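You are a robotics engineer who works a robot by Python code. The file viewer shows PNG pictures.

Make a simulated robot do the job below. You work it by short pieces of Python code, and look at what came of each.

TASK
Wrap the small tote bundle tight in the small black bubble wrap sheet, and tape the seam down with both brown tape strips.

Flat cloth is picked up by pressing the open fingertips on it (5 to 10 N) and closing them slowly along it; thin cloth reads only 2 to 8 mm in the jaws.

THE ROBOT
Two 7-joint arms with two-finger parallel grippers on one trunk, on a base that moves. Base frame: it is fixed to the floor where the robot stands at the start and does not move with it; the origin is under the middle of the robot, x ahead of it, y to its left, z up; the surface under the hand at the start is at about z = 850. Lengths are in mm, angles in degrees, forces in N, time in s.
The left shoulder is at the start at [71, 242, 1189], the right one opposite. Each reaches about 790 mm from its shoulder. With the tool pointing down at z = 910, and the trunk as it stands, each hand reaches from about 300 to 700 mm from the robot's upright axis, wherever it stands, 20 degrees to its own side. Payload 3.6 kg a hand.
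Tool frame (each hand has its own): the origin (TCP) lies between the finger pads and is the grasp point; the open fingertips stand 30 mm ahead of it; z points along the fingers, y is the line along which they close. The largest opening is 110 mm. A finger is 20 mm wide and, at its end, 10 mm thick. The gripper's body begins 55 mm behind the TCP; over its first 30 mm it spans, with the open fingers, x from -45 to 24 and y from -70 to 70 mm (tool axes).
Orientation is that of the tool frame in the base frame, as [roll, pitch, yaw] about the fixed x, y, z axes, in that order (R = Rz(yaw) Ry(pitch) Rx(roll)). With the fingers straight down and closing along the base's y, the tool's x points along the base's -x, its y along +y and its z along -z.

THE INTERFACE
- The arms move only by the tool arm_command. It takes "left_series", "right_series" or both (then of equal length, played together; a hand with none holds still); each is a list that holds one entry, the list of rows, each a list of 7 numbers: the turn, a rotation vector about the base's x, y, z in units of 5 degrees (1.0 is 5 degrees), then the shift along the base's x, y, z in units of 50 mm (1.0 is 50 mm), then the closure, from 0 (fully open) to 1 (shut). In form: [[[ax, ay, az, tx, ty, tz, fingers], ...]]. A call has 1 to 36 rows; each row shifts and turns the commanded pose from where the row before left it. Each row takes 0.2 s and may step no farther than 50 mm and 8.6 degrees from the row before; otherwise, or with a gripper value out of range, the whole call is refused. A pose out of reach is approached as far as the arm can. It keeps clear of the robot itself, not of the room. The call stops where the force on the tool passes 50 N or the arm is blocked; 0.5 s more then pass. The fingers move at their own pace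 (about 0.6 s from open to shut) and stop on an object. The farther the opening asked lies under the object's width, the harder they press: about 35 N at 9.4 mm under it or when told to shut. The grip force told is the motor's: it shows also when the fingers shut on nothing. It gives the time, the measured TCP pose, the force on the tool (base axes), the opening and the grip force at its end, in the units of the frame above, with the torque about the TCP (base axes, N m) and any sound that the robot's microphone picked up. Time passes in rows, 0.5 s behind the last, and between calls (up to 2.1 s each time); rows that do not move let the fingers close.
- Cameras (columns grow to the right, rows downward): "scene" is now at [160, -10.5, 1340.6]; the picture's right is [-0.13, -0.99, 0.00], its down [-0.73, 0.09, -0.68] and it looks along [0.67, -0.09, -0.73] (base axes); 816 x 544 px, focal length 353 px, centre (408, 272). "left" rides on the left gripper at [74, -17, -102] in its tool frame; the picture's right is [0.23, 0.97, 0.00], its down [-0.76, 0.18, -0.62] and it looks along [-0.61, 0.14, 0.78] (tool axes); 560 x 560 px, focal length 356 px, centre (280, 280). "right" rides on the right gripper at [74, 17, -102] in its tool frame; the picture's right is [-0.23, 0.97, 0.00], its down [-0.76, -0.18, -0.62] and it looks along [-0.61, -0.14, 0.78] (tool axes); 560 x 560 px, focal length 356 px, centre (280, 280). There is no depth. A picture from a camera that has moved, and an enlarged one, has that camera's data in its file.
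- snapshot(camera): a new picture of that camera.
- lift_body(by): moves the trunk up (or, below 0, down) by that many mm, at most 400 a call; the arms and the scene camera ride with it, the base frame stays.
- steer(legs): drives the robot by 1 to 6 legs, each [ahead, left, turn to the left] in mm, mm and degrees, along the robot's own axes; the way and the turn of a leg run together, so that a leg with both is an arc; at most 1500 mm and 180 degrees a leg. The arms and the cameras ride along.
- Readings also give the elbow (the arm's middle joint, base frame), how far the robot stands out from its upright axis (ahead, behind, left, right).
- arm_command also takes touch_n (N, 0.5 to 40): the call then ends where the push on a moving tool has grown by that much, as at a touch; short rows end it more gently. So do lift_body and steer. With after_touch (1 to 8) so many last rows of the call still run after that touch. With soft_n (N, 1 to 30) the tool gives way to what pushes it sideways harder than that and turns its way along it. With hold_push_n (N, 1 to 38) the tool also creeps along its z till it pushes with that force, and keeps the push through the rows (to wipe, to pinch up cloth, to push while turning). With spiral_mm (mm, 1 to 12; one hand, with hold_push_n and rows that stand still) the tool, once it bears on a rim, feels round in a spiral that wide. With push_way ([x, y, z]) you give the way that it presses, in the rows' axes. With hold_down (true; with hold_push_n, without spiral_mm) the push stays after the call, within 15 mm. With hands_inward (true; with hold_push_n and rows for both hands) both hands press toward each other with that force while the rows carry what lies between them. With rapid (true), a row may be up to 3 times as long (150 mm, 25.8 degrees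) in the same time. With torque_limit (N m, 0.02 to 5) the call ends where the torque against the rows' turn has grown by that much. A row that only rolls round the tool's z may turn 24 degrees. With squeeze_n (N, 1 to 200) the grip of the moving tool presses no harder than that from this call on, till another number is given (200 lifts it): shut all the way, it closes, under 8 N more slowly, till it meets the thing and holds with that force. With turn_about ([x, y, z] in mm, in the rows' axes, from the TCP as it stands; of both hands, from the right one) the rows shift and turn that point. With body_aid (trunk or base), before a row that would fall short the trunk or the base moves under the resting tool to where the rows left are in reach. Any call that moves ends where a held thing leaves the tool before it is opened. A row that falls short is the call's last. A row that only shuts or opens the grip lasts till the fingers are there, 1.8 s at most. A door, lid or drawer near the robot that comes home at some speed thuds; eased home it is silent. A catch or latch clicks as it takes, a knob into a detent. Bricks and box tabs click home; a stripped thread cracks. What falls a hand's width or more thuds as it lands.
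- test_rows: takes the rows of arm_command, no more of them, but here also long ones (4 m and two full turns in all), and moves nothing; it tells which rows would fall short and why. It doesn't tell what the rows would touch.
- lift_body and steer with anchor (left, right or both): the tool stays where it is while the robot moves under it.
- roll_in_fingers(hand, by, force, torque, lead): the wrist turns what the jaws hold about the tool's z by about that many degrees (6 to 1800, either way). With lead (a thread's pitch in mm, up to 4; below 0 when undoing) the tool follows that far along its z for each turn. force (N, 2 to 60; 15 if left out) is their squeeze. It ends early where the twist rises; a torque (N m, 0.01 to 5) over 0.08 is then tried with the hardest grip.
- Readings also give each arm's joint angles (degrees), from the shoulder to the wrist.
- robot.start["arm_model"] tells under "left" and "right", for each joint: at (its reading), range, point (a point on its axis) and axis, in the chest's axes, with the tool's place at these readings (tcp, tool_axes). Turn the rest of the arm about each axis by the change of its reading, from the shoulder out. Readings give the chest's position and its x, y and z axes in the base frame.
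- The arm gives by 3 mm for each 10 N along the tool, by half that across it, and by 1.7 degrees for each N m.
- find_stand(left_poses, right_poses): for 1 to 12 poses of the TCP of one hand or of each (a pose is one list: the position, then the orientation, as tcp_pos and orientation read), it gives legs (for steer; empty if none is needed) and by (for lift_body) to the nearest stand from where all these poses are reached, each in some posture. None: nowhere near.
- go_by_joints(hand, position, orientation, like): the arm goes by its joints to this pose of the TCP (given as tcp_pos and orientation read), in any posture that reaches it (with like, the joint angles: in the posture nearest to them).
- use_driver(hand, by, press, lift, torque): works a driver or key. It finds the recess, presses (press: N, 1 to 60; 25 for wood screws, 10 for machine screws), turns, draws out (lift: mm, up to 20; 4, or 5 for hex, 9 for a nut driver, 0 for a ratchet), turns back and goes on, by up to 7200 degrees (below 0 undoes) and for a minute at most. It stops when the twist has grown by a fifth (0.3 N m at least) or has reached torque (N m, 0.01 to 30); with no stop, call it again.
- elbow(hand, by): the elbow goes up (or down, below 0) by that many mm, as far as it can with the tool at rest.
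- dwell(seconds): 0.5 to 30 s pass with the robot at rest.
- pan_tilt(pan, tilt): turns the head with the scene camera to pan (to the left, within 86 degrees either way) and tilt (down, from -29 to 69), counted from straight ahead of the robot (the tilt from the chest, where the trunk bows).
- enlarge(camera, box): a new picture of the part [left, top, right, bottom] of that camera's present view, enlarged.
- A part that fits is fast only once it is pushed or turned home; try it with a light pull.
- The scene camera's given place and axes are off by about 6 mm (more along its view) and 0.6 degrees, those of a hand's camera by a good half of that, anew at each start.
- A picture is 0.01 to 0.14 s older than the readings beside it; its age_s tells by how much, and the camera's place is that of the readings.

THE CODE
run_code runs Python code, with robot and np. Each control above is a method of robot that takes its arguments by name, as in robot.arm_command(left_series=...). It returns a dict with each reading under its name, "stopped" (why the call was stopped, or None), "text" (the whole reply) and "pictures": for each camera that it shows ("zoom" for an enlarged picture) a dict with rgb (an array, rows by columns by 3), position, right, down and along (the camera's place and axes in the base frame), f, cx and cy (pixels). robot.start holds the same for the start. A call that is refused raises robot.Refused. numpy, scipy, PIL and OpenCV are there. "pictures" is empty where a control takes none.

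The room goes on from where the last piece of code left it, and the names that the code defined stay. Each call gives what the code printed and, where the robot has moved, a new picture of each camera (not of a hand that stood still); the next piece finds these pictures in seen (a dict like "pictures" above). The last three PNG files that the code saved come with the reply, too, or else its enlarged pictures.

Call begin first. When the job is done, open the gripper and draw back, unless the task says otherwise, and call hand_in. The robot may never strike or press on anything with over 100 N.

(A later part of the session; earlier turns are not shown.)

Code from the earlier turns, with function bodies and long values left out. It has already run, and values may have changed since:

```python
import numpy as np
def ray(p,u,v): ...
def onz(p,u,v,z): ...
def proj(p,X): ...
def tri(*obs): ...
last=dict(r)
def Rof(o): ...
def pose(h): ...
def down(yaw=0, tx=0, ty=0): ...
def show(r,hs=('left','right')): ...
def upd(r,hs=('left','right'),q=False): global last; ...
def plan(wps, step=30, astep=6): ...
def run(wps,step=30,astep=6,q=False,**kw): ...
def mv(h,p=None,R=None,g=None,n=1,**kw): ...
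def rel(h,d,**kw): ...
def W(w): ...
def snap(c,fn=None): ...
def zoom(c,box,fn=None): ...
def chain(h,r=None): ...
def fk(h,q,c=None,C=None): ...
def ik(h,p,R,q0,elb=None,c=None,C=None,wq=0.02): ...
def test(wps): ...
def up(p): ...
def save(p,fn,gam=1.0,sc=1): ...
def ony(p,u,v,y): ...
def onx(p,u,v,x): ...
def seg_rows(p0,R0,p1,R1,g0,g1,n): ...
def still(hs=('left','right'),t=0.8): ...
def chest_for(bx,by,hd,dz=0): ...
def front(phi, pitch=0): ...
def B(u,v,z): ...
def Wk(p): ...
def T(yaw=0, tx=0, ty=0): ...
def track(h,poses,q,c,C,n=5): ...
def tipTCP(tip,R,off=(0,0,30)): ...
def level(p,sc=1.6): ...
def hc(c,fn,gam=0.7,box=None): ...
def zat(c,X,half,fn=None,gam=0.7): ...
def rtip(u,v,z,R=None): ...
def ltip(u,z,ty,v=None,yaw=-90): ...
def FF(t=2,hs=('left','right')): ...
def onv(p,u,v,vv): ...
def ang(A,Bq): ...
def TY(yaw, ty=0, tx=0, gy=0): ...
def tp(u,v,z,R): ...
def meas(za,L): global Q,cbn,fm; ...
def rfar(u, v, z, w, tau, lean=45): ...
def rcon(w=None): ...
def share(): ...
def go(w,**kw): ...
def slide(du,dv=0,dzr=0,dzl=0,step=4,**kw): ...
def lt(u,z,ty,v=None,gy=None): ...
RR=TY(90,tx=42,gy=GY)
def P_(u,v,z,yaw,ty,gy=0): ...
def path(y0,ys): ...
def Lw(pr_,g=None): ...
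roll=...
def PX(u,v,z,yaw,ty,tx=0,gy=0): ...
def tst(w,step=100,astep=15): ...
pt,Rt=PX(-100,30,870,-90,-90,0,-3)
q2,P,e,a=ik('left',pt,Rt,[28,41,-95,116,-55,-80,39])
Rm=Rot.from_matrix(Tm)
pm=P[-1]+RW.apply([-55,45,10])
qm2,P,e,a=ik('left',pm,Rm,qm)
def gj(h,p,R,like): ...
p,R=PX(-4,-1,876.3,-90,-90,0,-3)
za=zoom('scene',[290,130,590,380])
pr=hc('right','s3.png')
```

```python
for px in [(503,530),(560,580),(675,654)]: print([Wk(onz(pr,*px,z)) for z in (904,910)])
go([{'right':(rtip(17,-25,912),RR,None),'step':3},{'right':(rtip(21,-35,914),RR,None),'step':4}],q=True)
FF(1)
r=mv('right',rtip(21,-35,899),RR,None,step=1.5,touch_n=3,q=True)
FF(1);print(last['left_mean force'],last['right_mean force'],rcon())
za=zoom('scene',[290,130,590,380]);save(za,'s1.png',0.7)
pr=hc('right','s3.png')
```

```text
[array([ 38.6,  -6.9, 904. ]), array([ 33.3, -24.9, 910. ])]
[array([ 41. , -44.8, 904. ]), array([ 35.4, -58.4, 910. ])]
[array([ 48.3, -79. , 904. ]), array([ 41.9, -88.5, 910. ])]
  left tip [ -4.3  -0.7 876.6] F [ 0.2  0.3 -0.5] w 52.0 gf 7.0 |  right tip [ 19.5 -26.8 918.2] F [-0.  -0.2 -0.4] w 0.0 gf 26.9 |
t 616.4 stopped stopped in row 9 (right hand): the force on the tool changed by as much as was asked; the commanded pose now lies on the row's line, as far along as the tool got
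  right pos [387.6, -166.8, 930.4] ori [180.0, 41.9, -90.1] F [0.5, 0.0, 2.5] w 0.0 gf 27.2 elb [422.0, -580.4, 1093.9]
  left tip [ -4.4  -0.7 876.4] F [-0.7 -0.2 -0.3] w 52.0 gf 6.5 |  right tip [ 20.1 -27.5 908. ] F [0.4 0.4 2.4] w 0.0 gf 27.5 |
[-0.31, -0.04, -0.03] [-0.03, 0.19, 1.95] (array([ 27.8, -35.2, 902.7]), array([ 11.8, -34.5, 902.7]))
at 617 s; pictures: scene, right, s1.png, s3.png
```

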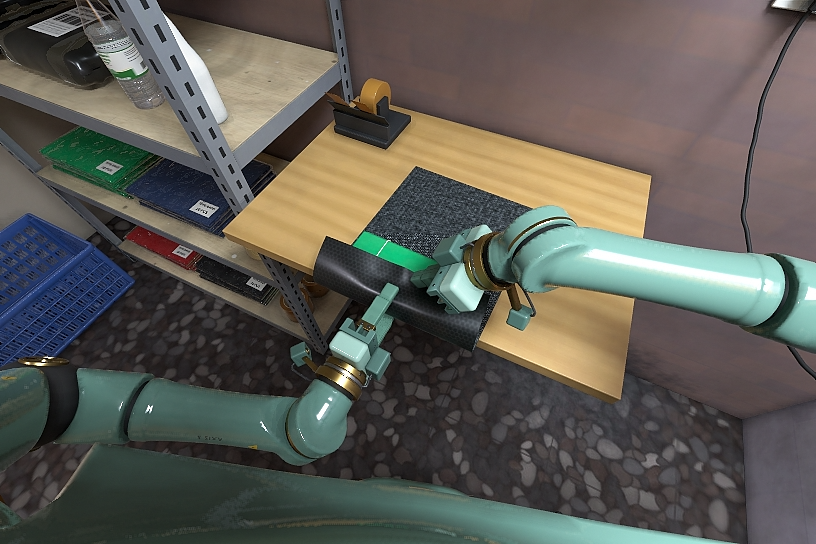

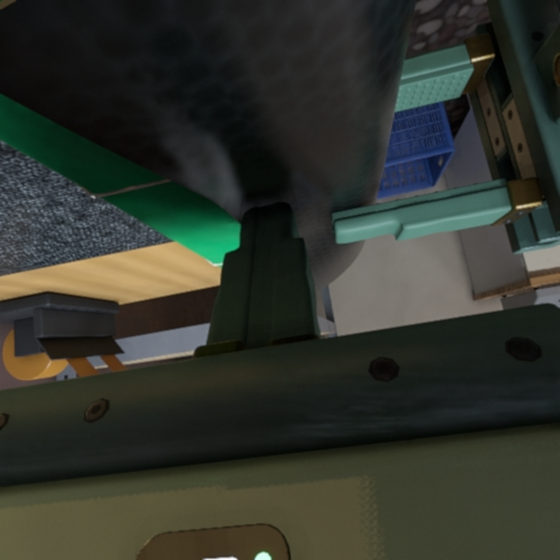

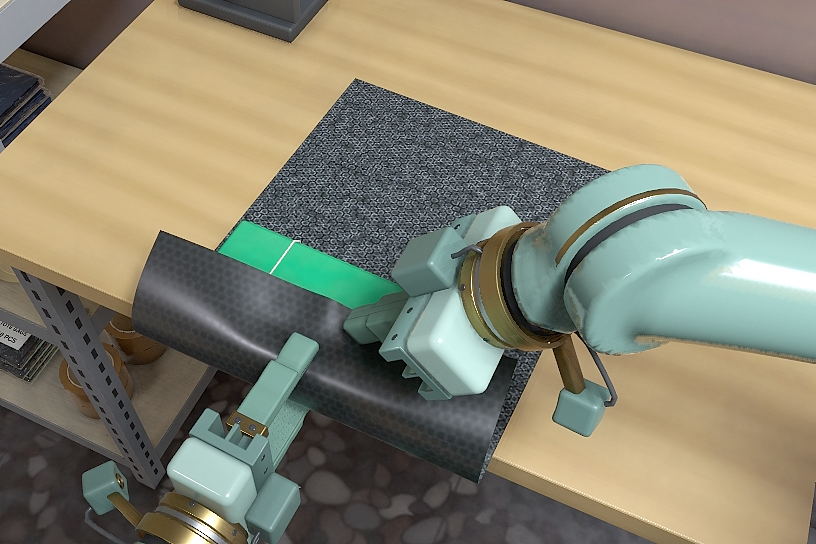

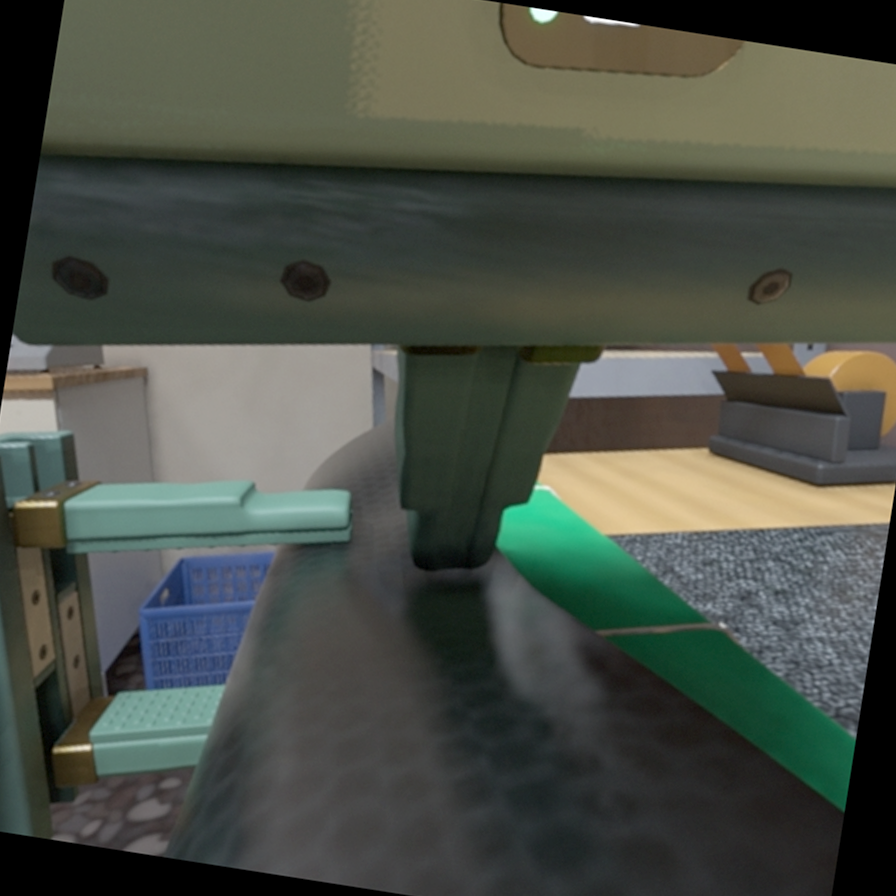

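```python
slide(-15,dv=0.5,step=3,q=True);FF(1)
r=mv('right',None,None,None,n=5,hold_push_n=6,push_way=[0,0,-1],hold_down=True,q=True)
FF(0.6);print(last['left_mean force'],last['right_mean force'],rcon())
za=zoom('scene',[290,130,590,380]);save(za,'s1.png',0.7)
pr=hc('right','s3.png')
```

```text
left tip [-17.5  -0.3 875.9] F [-0.1  0.5 -0.5] w 52.0 gf 6.6 |  right tip [  6.  -27.8 910.1] F [ 0.1 -0.2  1.4] w 0.0 gf 27.4 |
  left tip [-17.6  -0.4 875.6] F [0.7 0.5 0.1] w 52.0 gf 6.4 |  right tip [  5.7 -27.8 909.6] F [ 0.1 -0.1  5.3] w 0.0 gf 27.2 |
[0.45, 0.4, 0.3] [-0.33, -0.55, 5.81] (array([ 13.4, -35.5, 904.3]), array([ -2.6, -34.8, 904.3]))
at 622 s; pictures: scene, right, left, s1.png, s3.png
```

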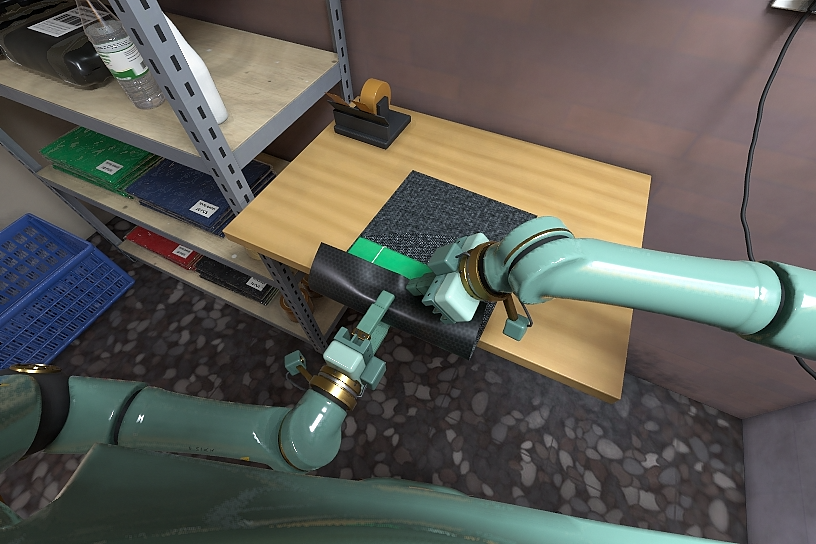

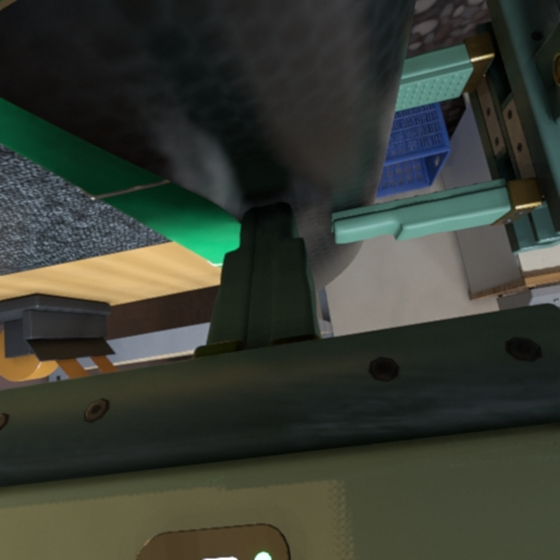

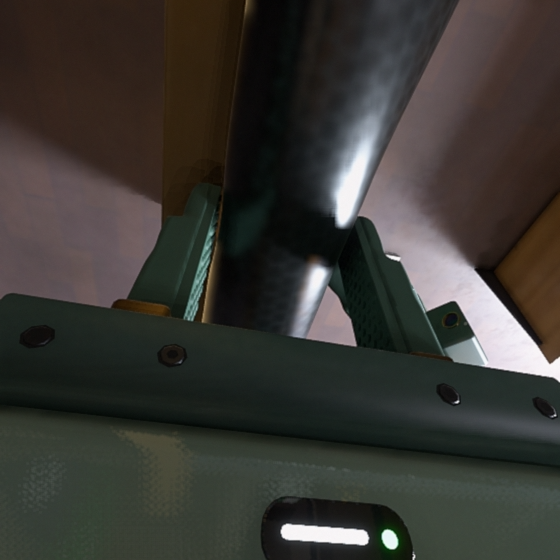

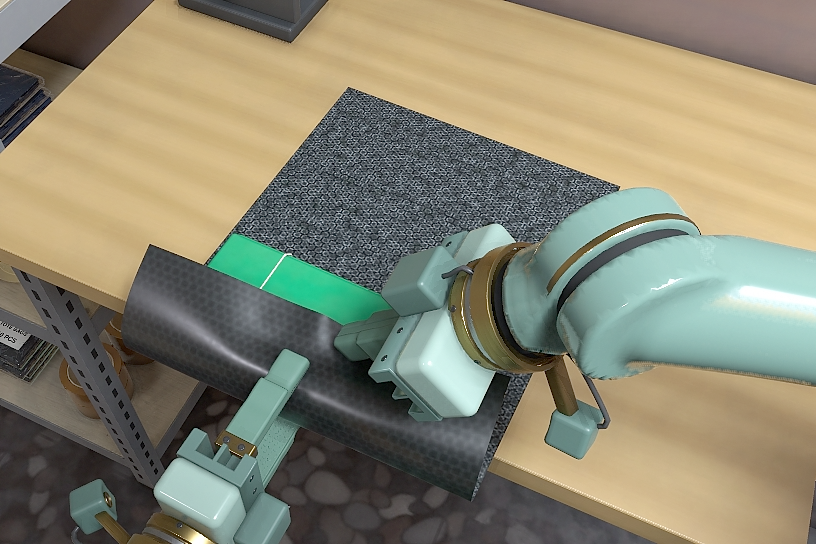

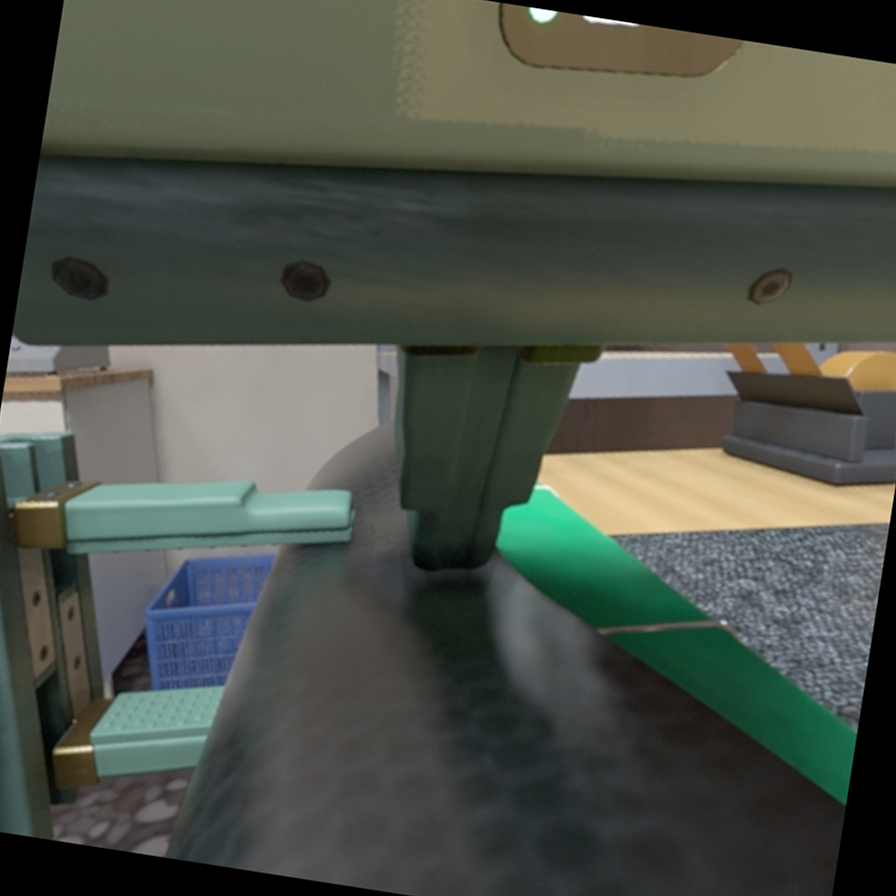

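```python
mv('left',None,None,W(66),n=1,q=True);FF(0.6)
p,R=PX(-4.2,-6,876.3,-90,-90,0,-3)
go([{'left':(p,R,None),'step':3},{'left':(p,R,W(60)),'n':2}],q=True);FF(0.6)
r=mv('left',p,R,1.0,n=1,squeeze_n=14,q=True)
FF(1.5);print(last['left_mean force'],last['right_mean force'])
za=zoom('scene',[290,130,590,380]);save(za,'s1.png',0.7)
pr=hc('right','s3.png')
```

```text
left tip [-17.5  -0.3 875.3] F [-0.5  0.7 -0.4] w 66.0 gf 0.0 |  right tip [  6.4 -28.1 908.4] F [-0.6 -0.7  5.3] w 0.0 gf 27.4 |
  left tip [ -5.2  -6.9 877.2] F [-0.7 -0.2 -0.1] w 59.4 gf 0.0 |  right tip [  6.4 -28.1 908.4] F [-0.4 -0.6  5.1] w 0.0 gf 27.3 |
  left tip [ -3.5  -4.3 876.2] F [-0.4 -0.1  1.1] w 52.1 gf 12.1 |  right tip [  6.4 -28.  908.4] F [-0.3 -0.8  6.2] w 0.0 gf 27.5 |
[-0.47, -0.1, 0.84] [-0.47, -0.37, 6.0]
at 628 s; pictures: scene, left, s1.png, s3.png
```

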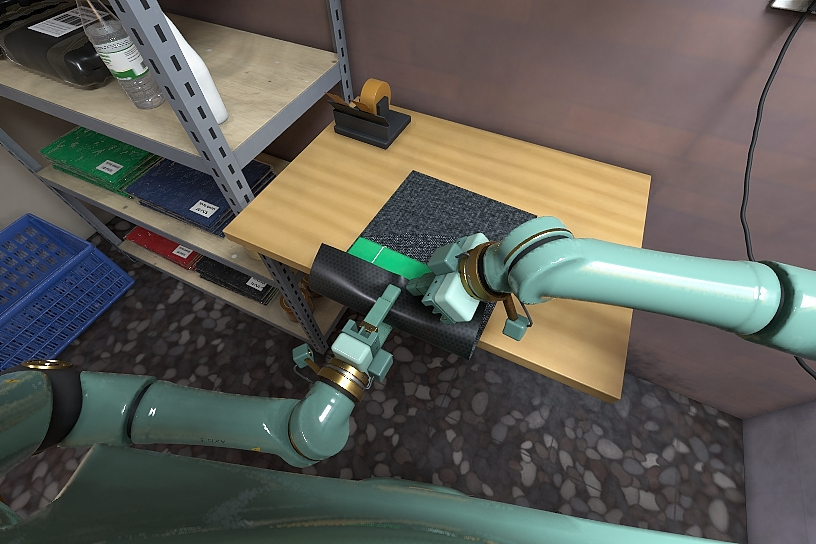

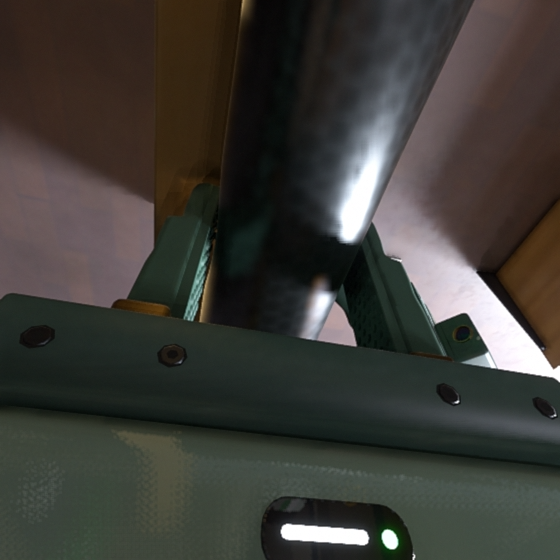

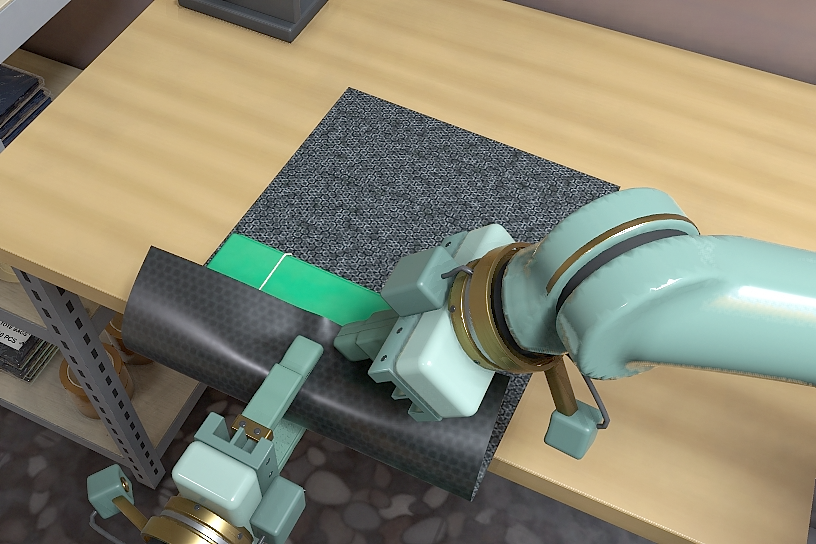

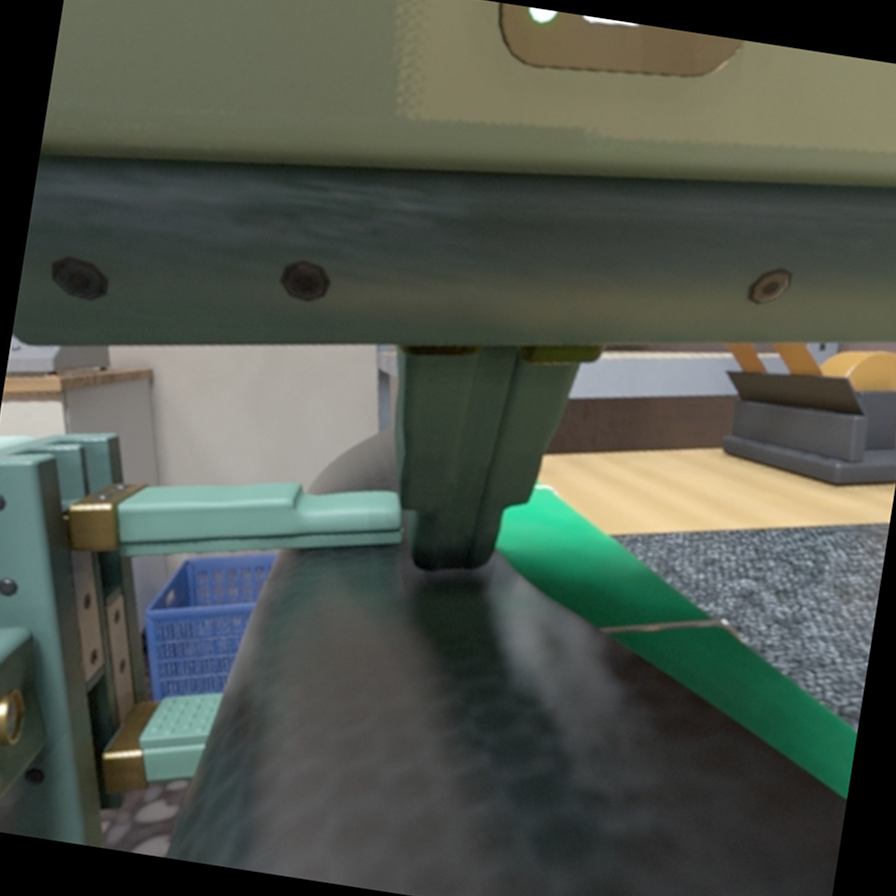

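```python
RVR=T(90,tx=35)
go([{'right':(pose('right')[0]+[0,-3,14],None,None),'step':4},{'right':(B(20,-120,990),None,None),'step':15},{'right':(B(30,-250,980),RVR,W(110)),'step':20},{'right':(B(30,-255,915),RVR,None),'step':15}])
FF(1)
za=zoom('scene',[290,130,590,380]);save(za,'s1.png',0.7)
pr=hc('right','s3.png')
z3=level(zoom('right',[170,160,390,380]));save(z3,'s2.png',0.6)
```

```text
t 632.6 stopped None
  right pos [404.2, -374.0, 913.0] ori [-179.7, 34.8, -87.6] F [-0.1, 1.0, 0.0] w 110.0 gf 0.1 elb [350.6, -755.3, 1147.4]
  left tip [ -3.3  -4.3 876.2] F [0.4 0.8 2. ] w 52.1 gf 11.8 |  right tip [  28.  -238.   887.9] F [-0.5 -0.6  0.5] w 110.0 gf 0.1 |
at 634 s; pictures: scene, right, s1.png, s3.png, s2.png
```

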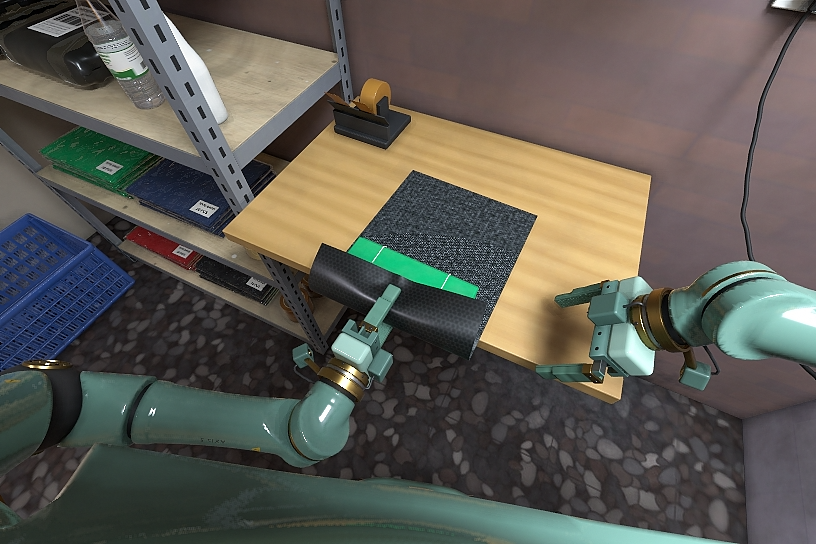

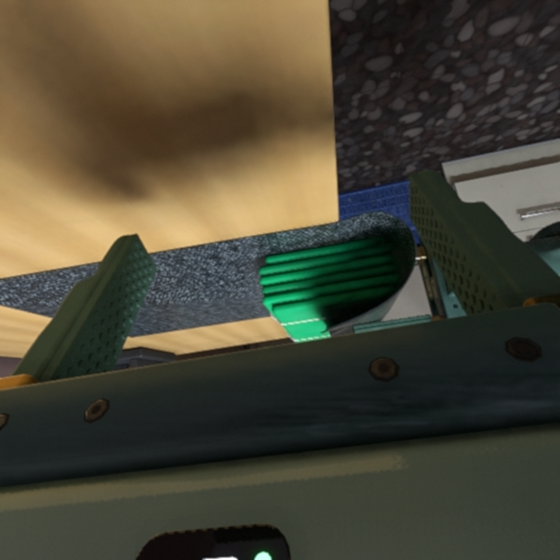

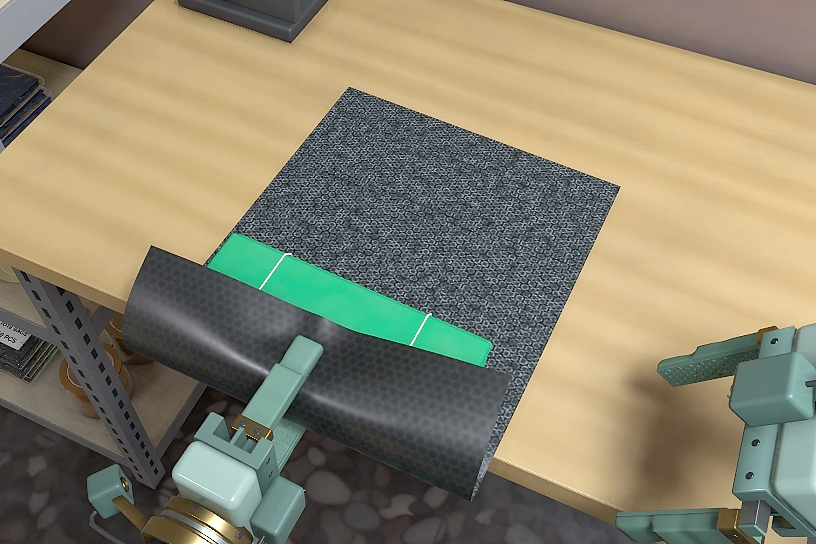

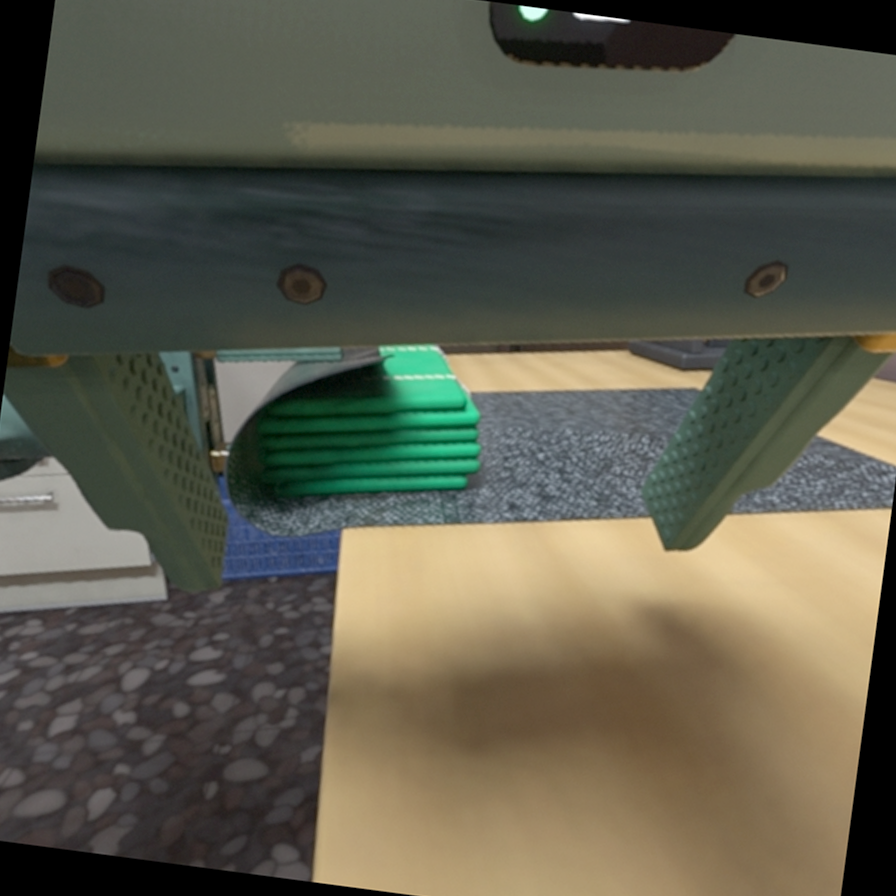

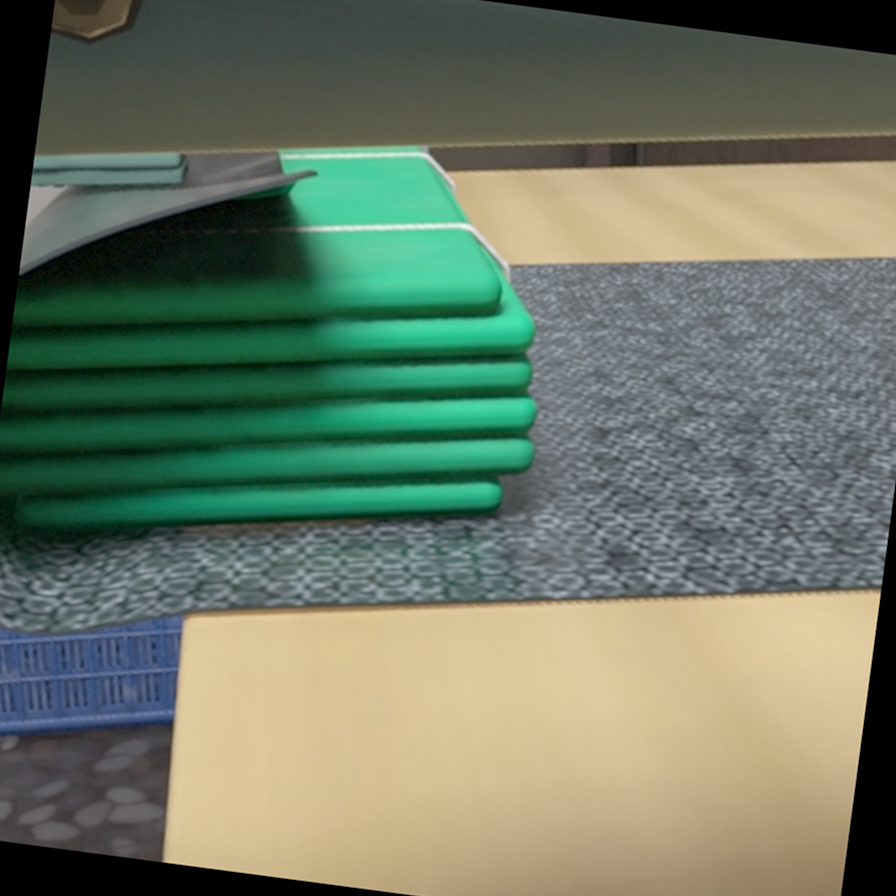

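```python
def S(px,z): return Wk(onz(za,*px,z))+[2.6,1.4,0]
a=S((349,87),852);b=S((620,186),852);print('far edge',a,b,ang(b,a)-90,(a+b)/2)
c=S((494,456),852);d=S((207,264),852);print('right edge',c,ang(c,b),'left edge',d,ang(d,a))
a=S((232,232),901);b=S((490,341),901);print('bundle far',a,b,ang(b,a)-90,(a+b)/2)
for n,px in dict(farface=(480,440),nearface=(264,440),topfar=(465,400),botfar=(466,485),botnear=(279,492)).items(): print(n,onv(pr,*px,-116))
for n,px in dict(Unear=(228,470),Ubot=(275,535),flapcorner=(390,356),tableedge=(342,529)).items(): print(n,onv(pr,*px,-144))
X=tri((za,511,376),(pr,390,356));print(Wk(X[0]),X[1])
print(pose('left')[1].as_euler('xyz',degrees=True))
```

```text
far edge [312.1 113.1 852. ] [ 296.  -162.7  852. ] -3.3400000000000034 [304.1 -24.8 852. ]
right edge [   1.1 -145.5  852. ] -3.33 left edge [ 60.8 126.2 852. ] -2.98
bundle far [ 66.7  99.2 901. ] [  58.6 -114.1  901. ] -2.200000000000003 [ 62.7  -7.5 901. ]
farface [  65.9 -116.   877.6]
nearface [ -34.6 -116.   882.1]
topfar [  58.3 -116.   897.5]
botfar [  59.2 -116.   854.7]
botnear [ -30.1 -116.   856.4]
Unear [ -45.  -144.   877.9]
Ubot [ -29.1 -144.   847.5]
flapcorner [  22.3 -144.   922.9]
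tableedge [  -0.8 -144.   848.3]
[  22.6 -137.9  922. ] [0.0, 0.0]
[89.9  0.2 89.4]
at 634 s; pictures: none, as the robot has not moved
```

```python
def rot2(x,z,th):
    c,s=np.cos(np.radians(th)),np.sin(np.radians(th));return np.array([x*c+z*s,-x*s+z*c])
def rollc(th):
    # centre of the bundle (du,z) when rolled by th from flat, centre at du=0
    if th<=45: return np.array([43,852.5])+rot2(-43,24,th)
    return np.array([43+11.7,852.5])+rot2(-51.5,16,th)
GY=-3.0;DC=23
def rollpose(th,uc,vc,yaw,gy,lift=0):
    du,z=rollc(th);R=TY(yaw,ty=-90+th,gy=gy)
    cen=B(uc+du*np.cos(np.radians(gy)),vc+du*np.sin(np.radians(gy)),z+lift)
    return (cen-R.apply([0,0,30+DC]),R,None)
print(Wk(rollpose(0,19.5,-5.8,-90,GY)[0]),Wk(pose('left')[0]))
w=[{'left':rollpose(th,19.5,-5.8,-90,GY,lift=min(2,th/3))} for th in np.arange(3,46,3)]
go(w,step=10,astep=4);FF(1);print(last['left_mean force'],last['left_joint angles'])
za=zoom('scene',[290,130,590,380]);save(za,'s1.png',0.7)
pr=hc('right','s3.png')
```

```text
[-33.4  -3.  876.5] [-33.2  -2.7 876.1]
t 636.9 stopped None
  left pos [377.7, -124.0, 938.5] ori [135.0, 0.1, 89.3] F [-0.7, 1.0, -1.8] w 52.1 gf 11.4 elb [105.9, 127.6, 1021.6]
  left tip [ 32.1  -5.6 917. ] F [-0.3 -0.3 -2. ] w 52.1 gf 11.7 |  right tip [  28.5 -237.9  888.4] F [-0.2  0.   0.7] w 110.0 gf 0.0 |
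[-0.08, 0.18, -1.63] [49.3, 33.9, -74.1, 129.8, 41.9, -99.3, 3.4]
at 638 s; pictures: scene, left, s1.png, s3.png
```

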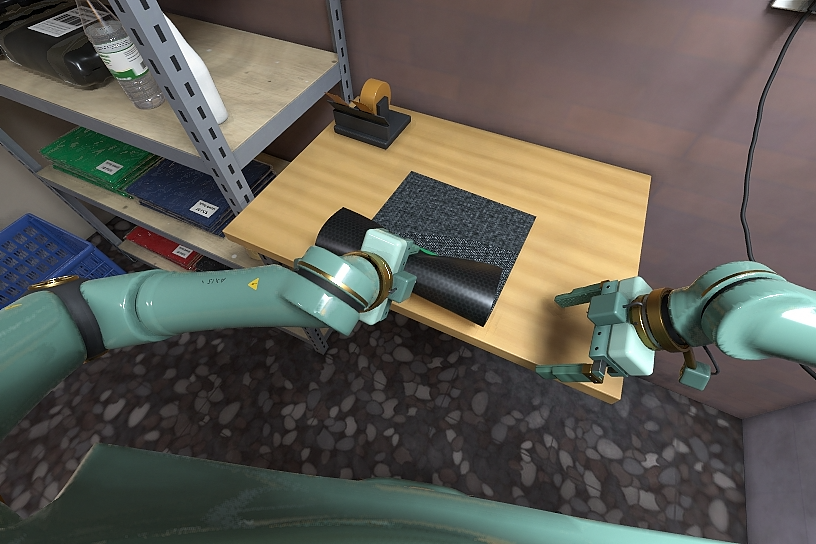

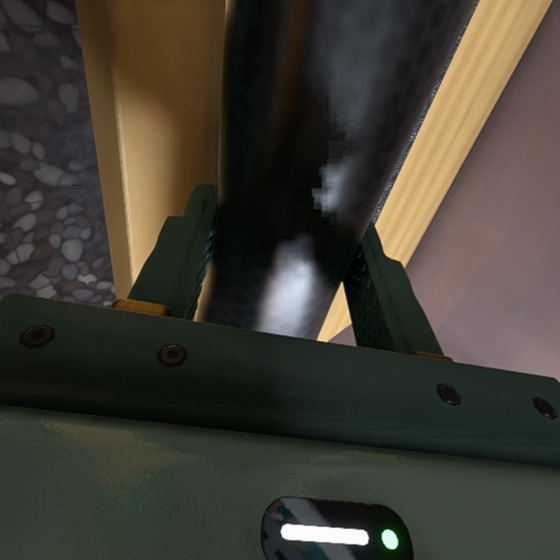

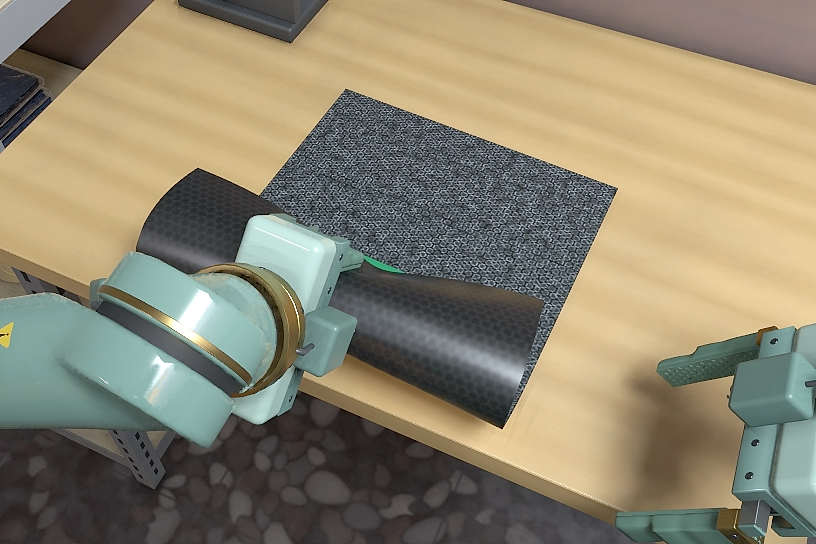

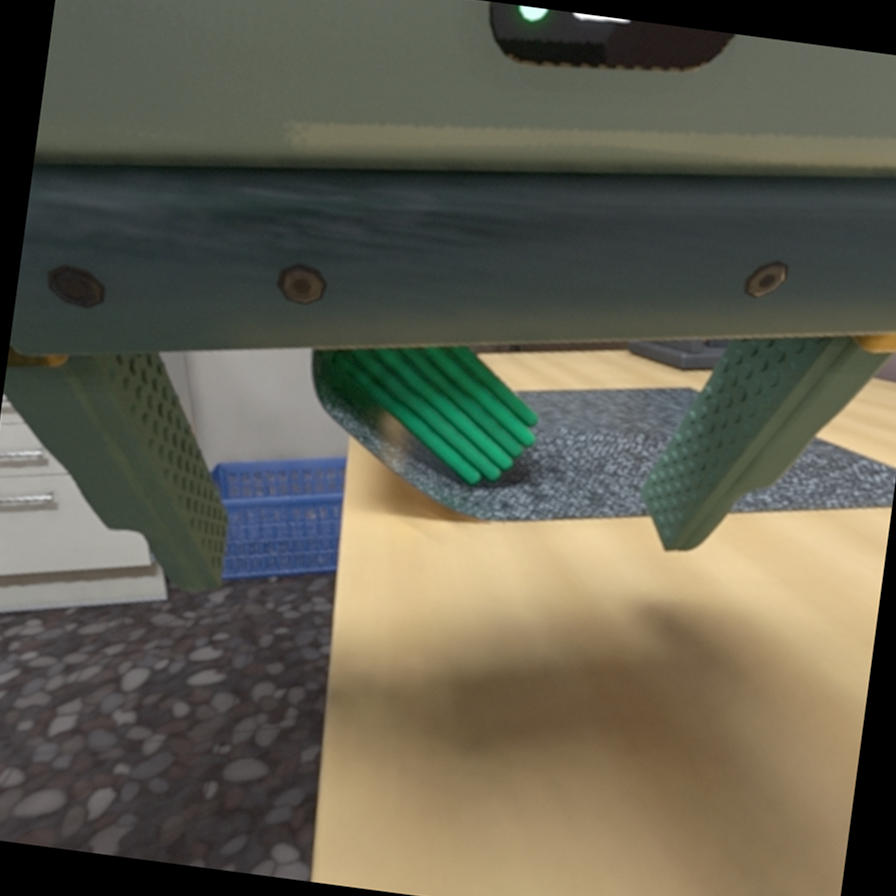

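```python
w=[{'left':rollpose(th,19.5,-5.8,-90,GY,lift=2)} for th in np.arange(48,91,3)]
go(w,step=10,astep=4)
go([{'right':(B(85,-265,945),RVR,None)}],step=20,q=True)
FF(1);print(last['left_mean force'],last['left_joint angles'])
za=zoom('scene',[290,130,590,380]);save(za,'s1.png',0.7)
pr=hc('right','s3.png')
```

```text
t 641.4 stopped None
  left pos [456.7, -125.8, 958.4] ori [180.0, 0.0, 89.2] F [0.6, 0.1, 1.2] w 52.1 gf 11.9 elb [233.5, 57.1, 1112.0]
  left tip [ 90.   -9.7 928.3] F [-0.2 -0.2  1.3] w 52.1 gf 12.2 |  right tip [  86.9 -246.6  919.2] F [ 0.6 -0.2 -0.2] w 110.0 gf 0.0 |
[0.32, -0.04, 0.68] [74.1, 12.4, -71.0, 83.1, 109.7, -124.6, -2.1]
at 644 s; pictures: scene, right, left, s1.png, s3.png
```

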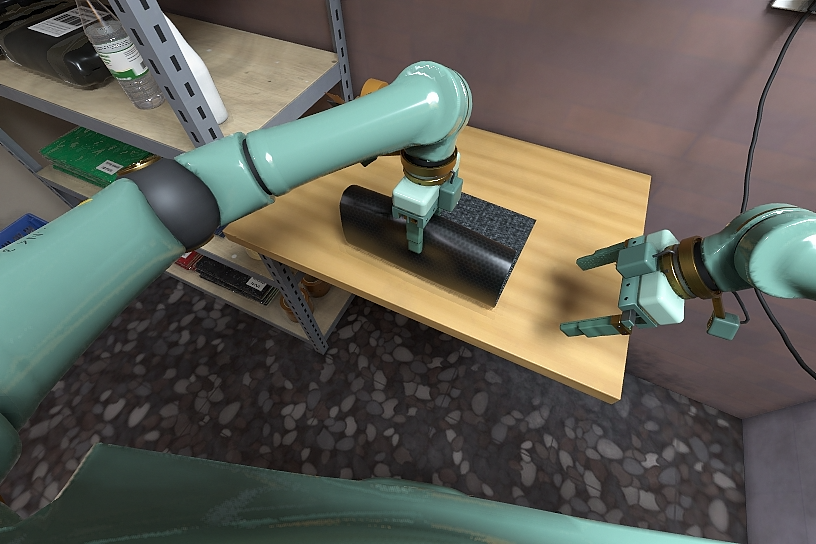

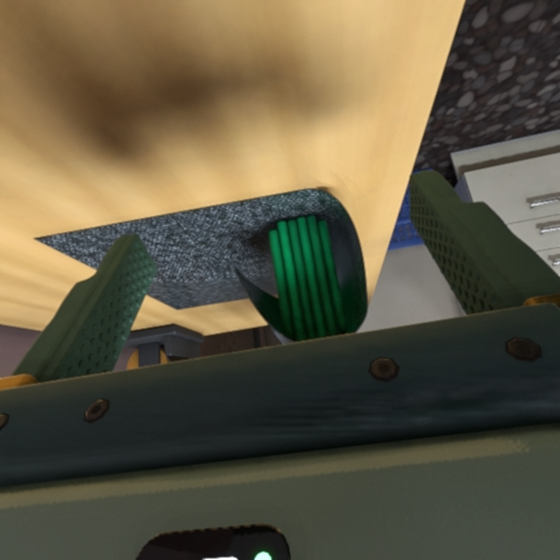

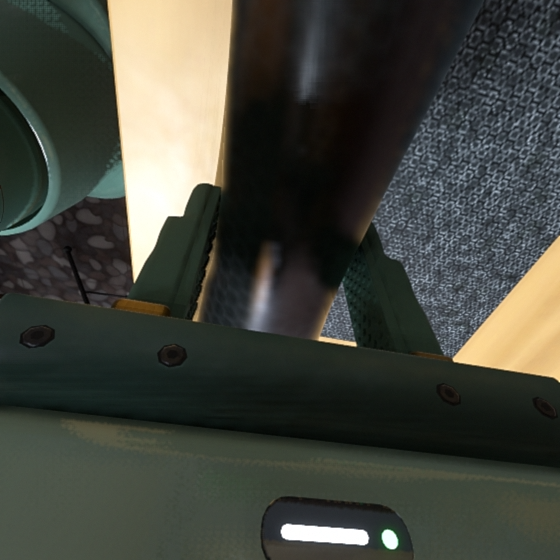

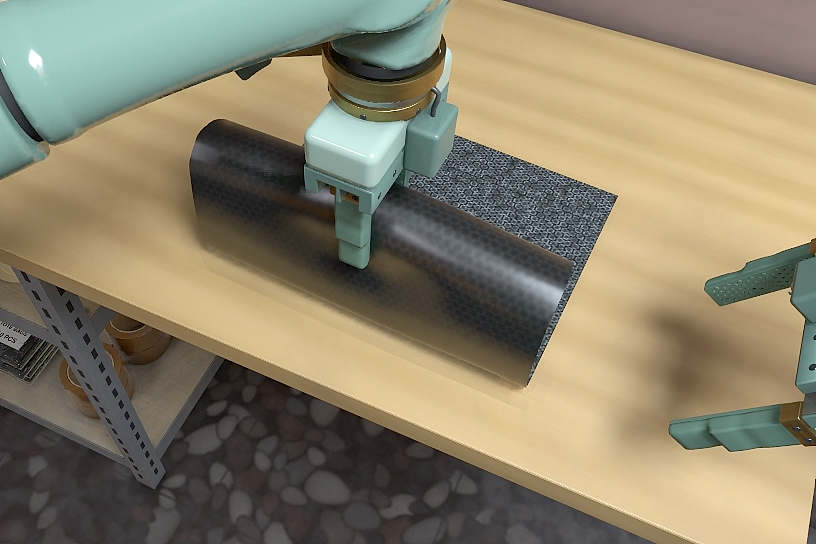

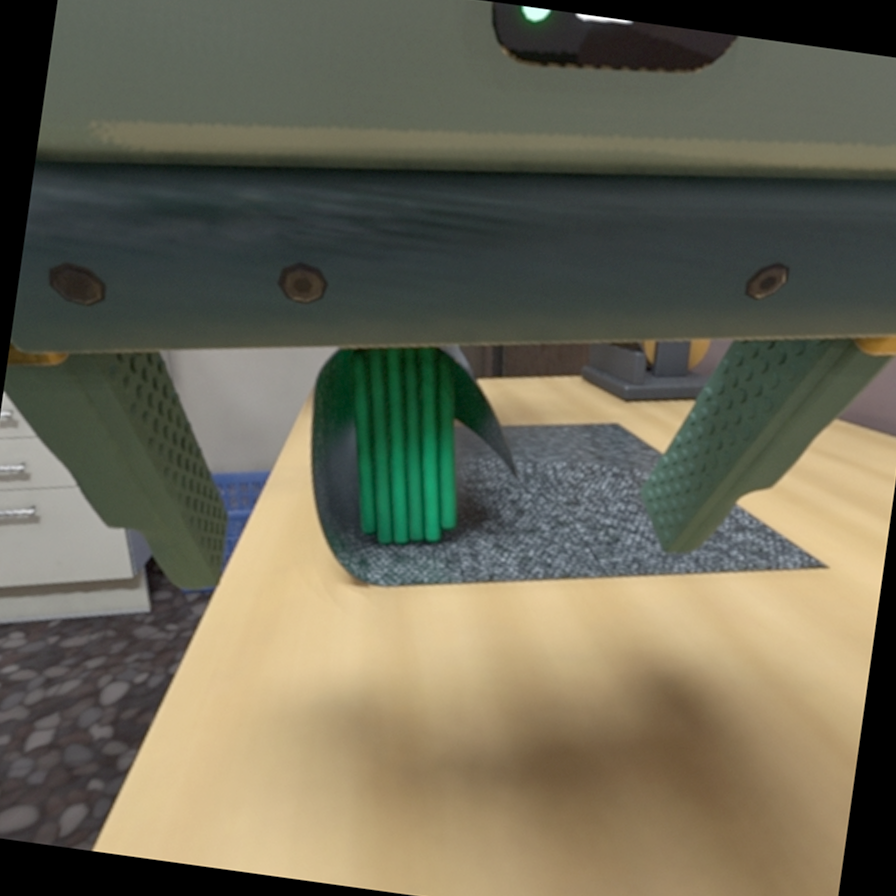

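```python
go([{'right':(B(70,-300,1040),T(90,tx=25),None)}],step=25,q=True)
w=[Lw(PX(90,-9.5,930.5,-90,0,0,-3))]+[Lw(PX(90,-9.5,930.5,y,0)) for y in (-120,-150,-180)]
go(w,step=3,astep=3.5);FF(1);print(last['left_mean force'],last['left_joint angles'])
za=zoom('scene',[290,130,590,380]);save(za,'s1.png',0.7)
```

```text
t 650.8 stopped None
  left pos [458.3, -126.1, 960.9] ori [-179.7, 0.4, 2.7] F [-0.4, -0.3, -1.8] w 52.1 gf 11.8 elb [230.0, 36.9, 1080.9]
  left tip [ 91.3  -9.4 930.8] F [ 1.1 -0.  -1.5] w 52.1 gf 11.0 |  right tip [  67.8 -288.6 1013.3] F [-0.6 -0.2 -0.3] w 110.0 gf 0.0 |
[0.1, 0.11, -1.52] [67.0, 8.8, -59.9, 82.8, 108.9, -138.5, -83.7]
at 652 s; pictures: scene, right, left, s1.png
```

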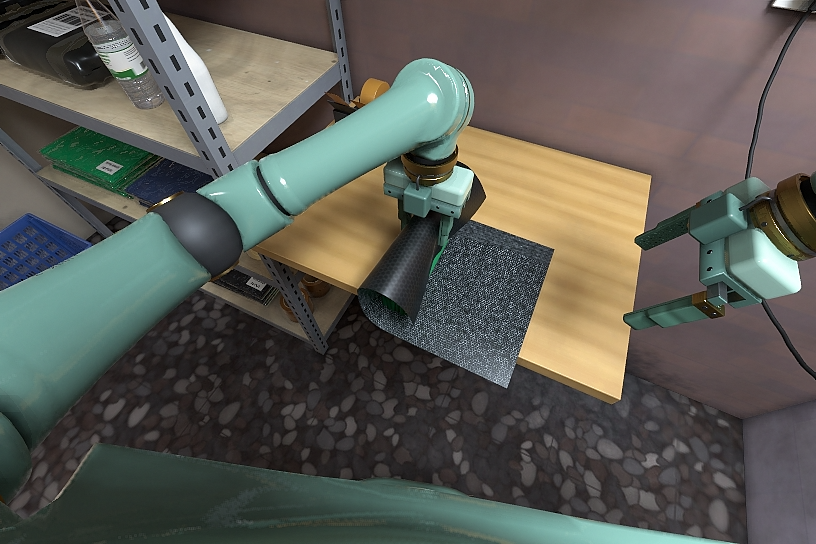

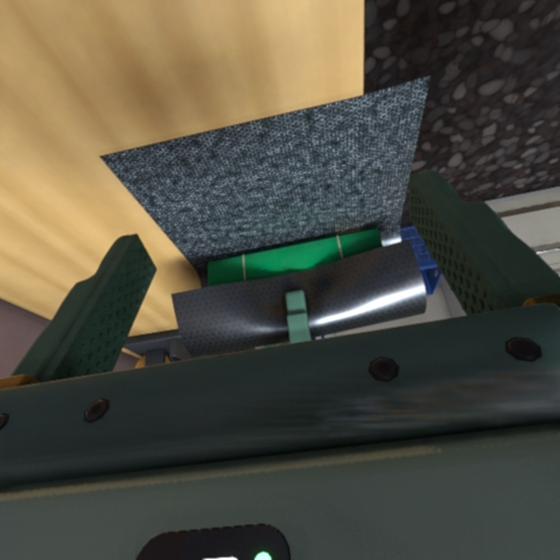

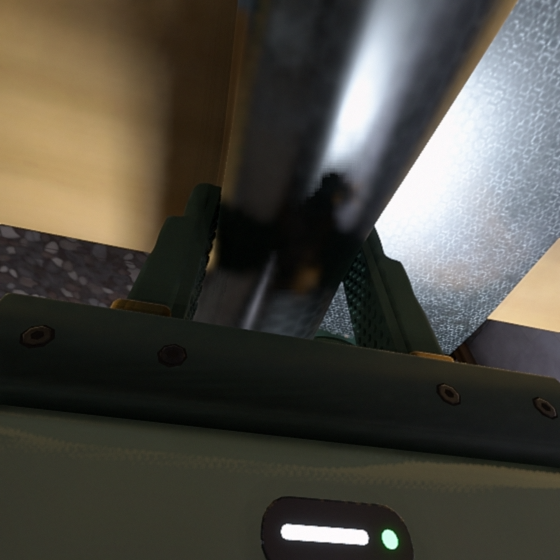

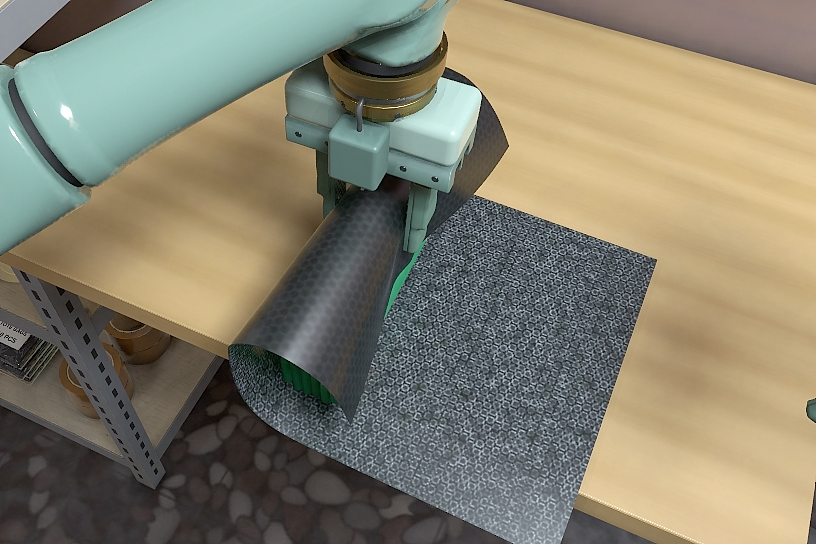

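```python
w=[Lw(PX(90,-9.5,930.5,y,0)) for y in (-210,-240,-268)]
go(w,step=3,astep=3.5);FF(1);print(last['left_mean force'],last['left_joint angles'])
go([{'right':(B(70,-275,950),RVR,None)}],step=20,q=True)
za=zoom('scene',[290,130,590,380]);save(za,'s1.png',0.7)
pr=hc('right','s3.png')
```

```text
t 657.4 stopped None
  left pos [455.0, -127.5, 961.7] ori [179.9, -0.2, -85.7] F [0.3, 1.0, -0.9] w 52.1 gf 11.7 elb [225.7, 21.1, 1058.2]
  left tip [ 88.3 -10.9 931.7] F [ 0.2  0.3 -1.5] w 52.1 gf 11.6 |  right tip [  67.8 -288.6 1013.3] F [-0.8  1.  -0.3] w 110.0 gf 0.2 |
[-0.06, 0.04, -1.77] [62.6, 6.4, -53.2, 83.8, 109.3, -147.5, -168.1]
at 660 s; pictures: scene, right, left, s1.png, s3.png
```

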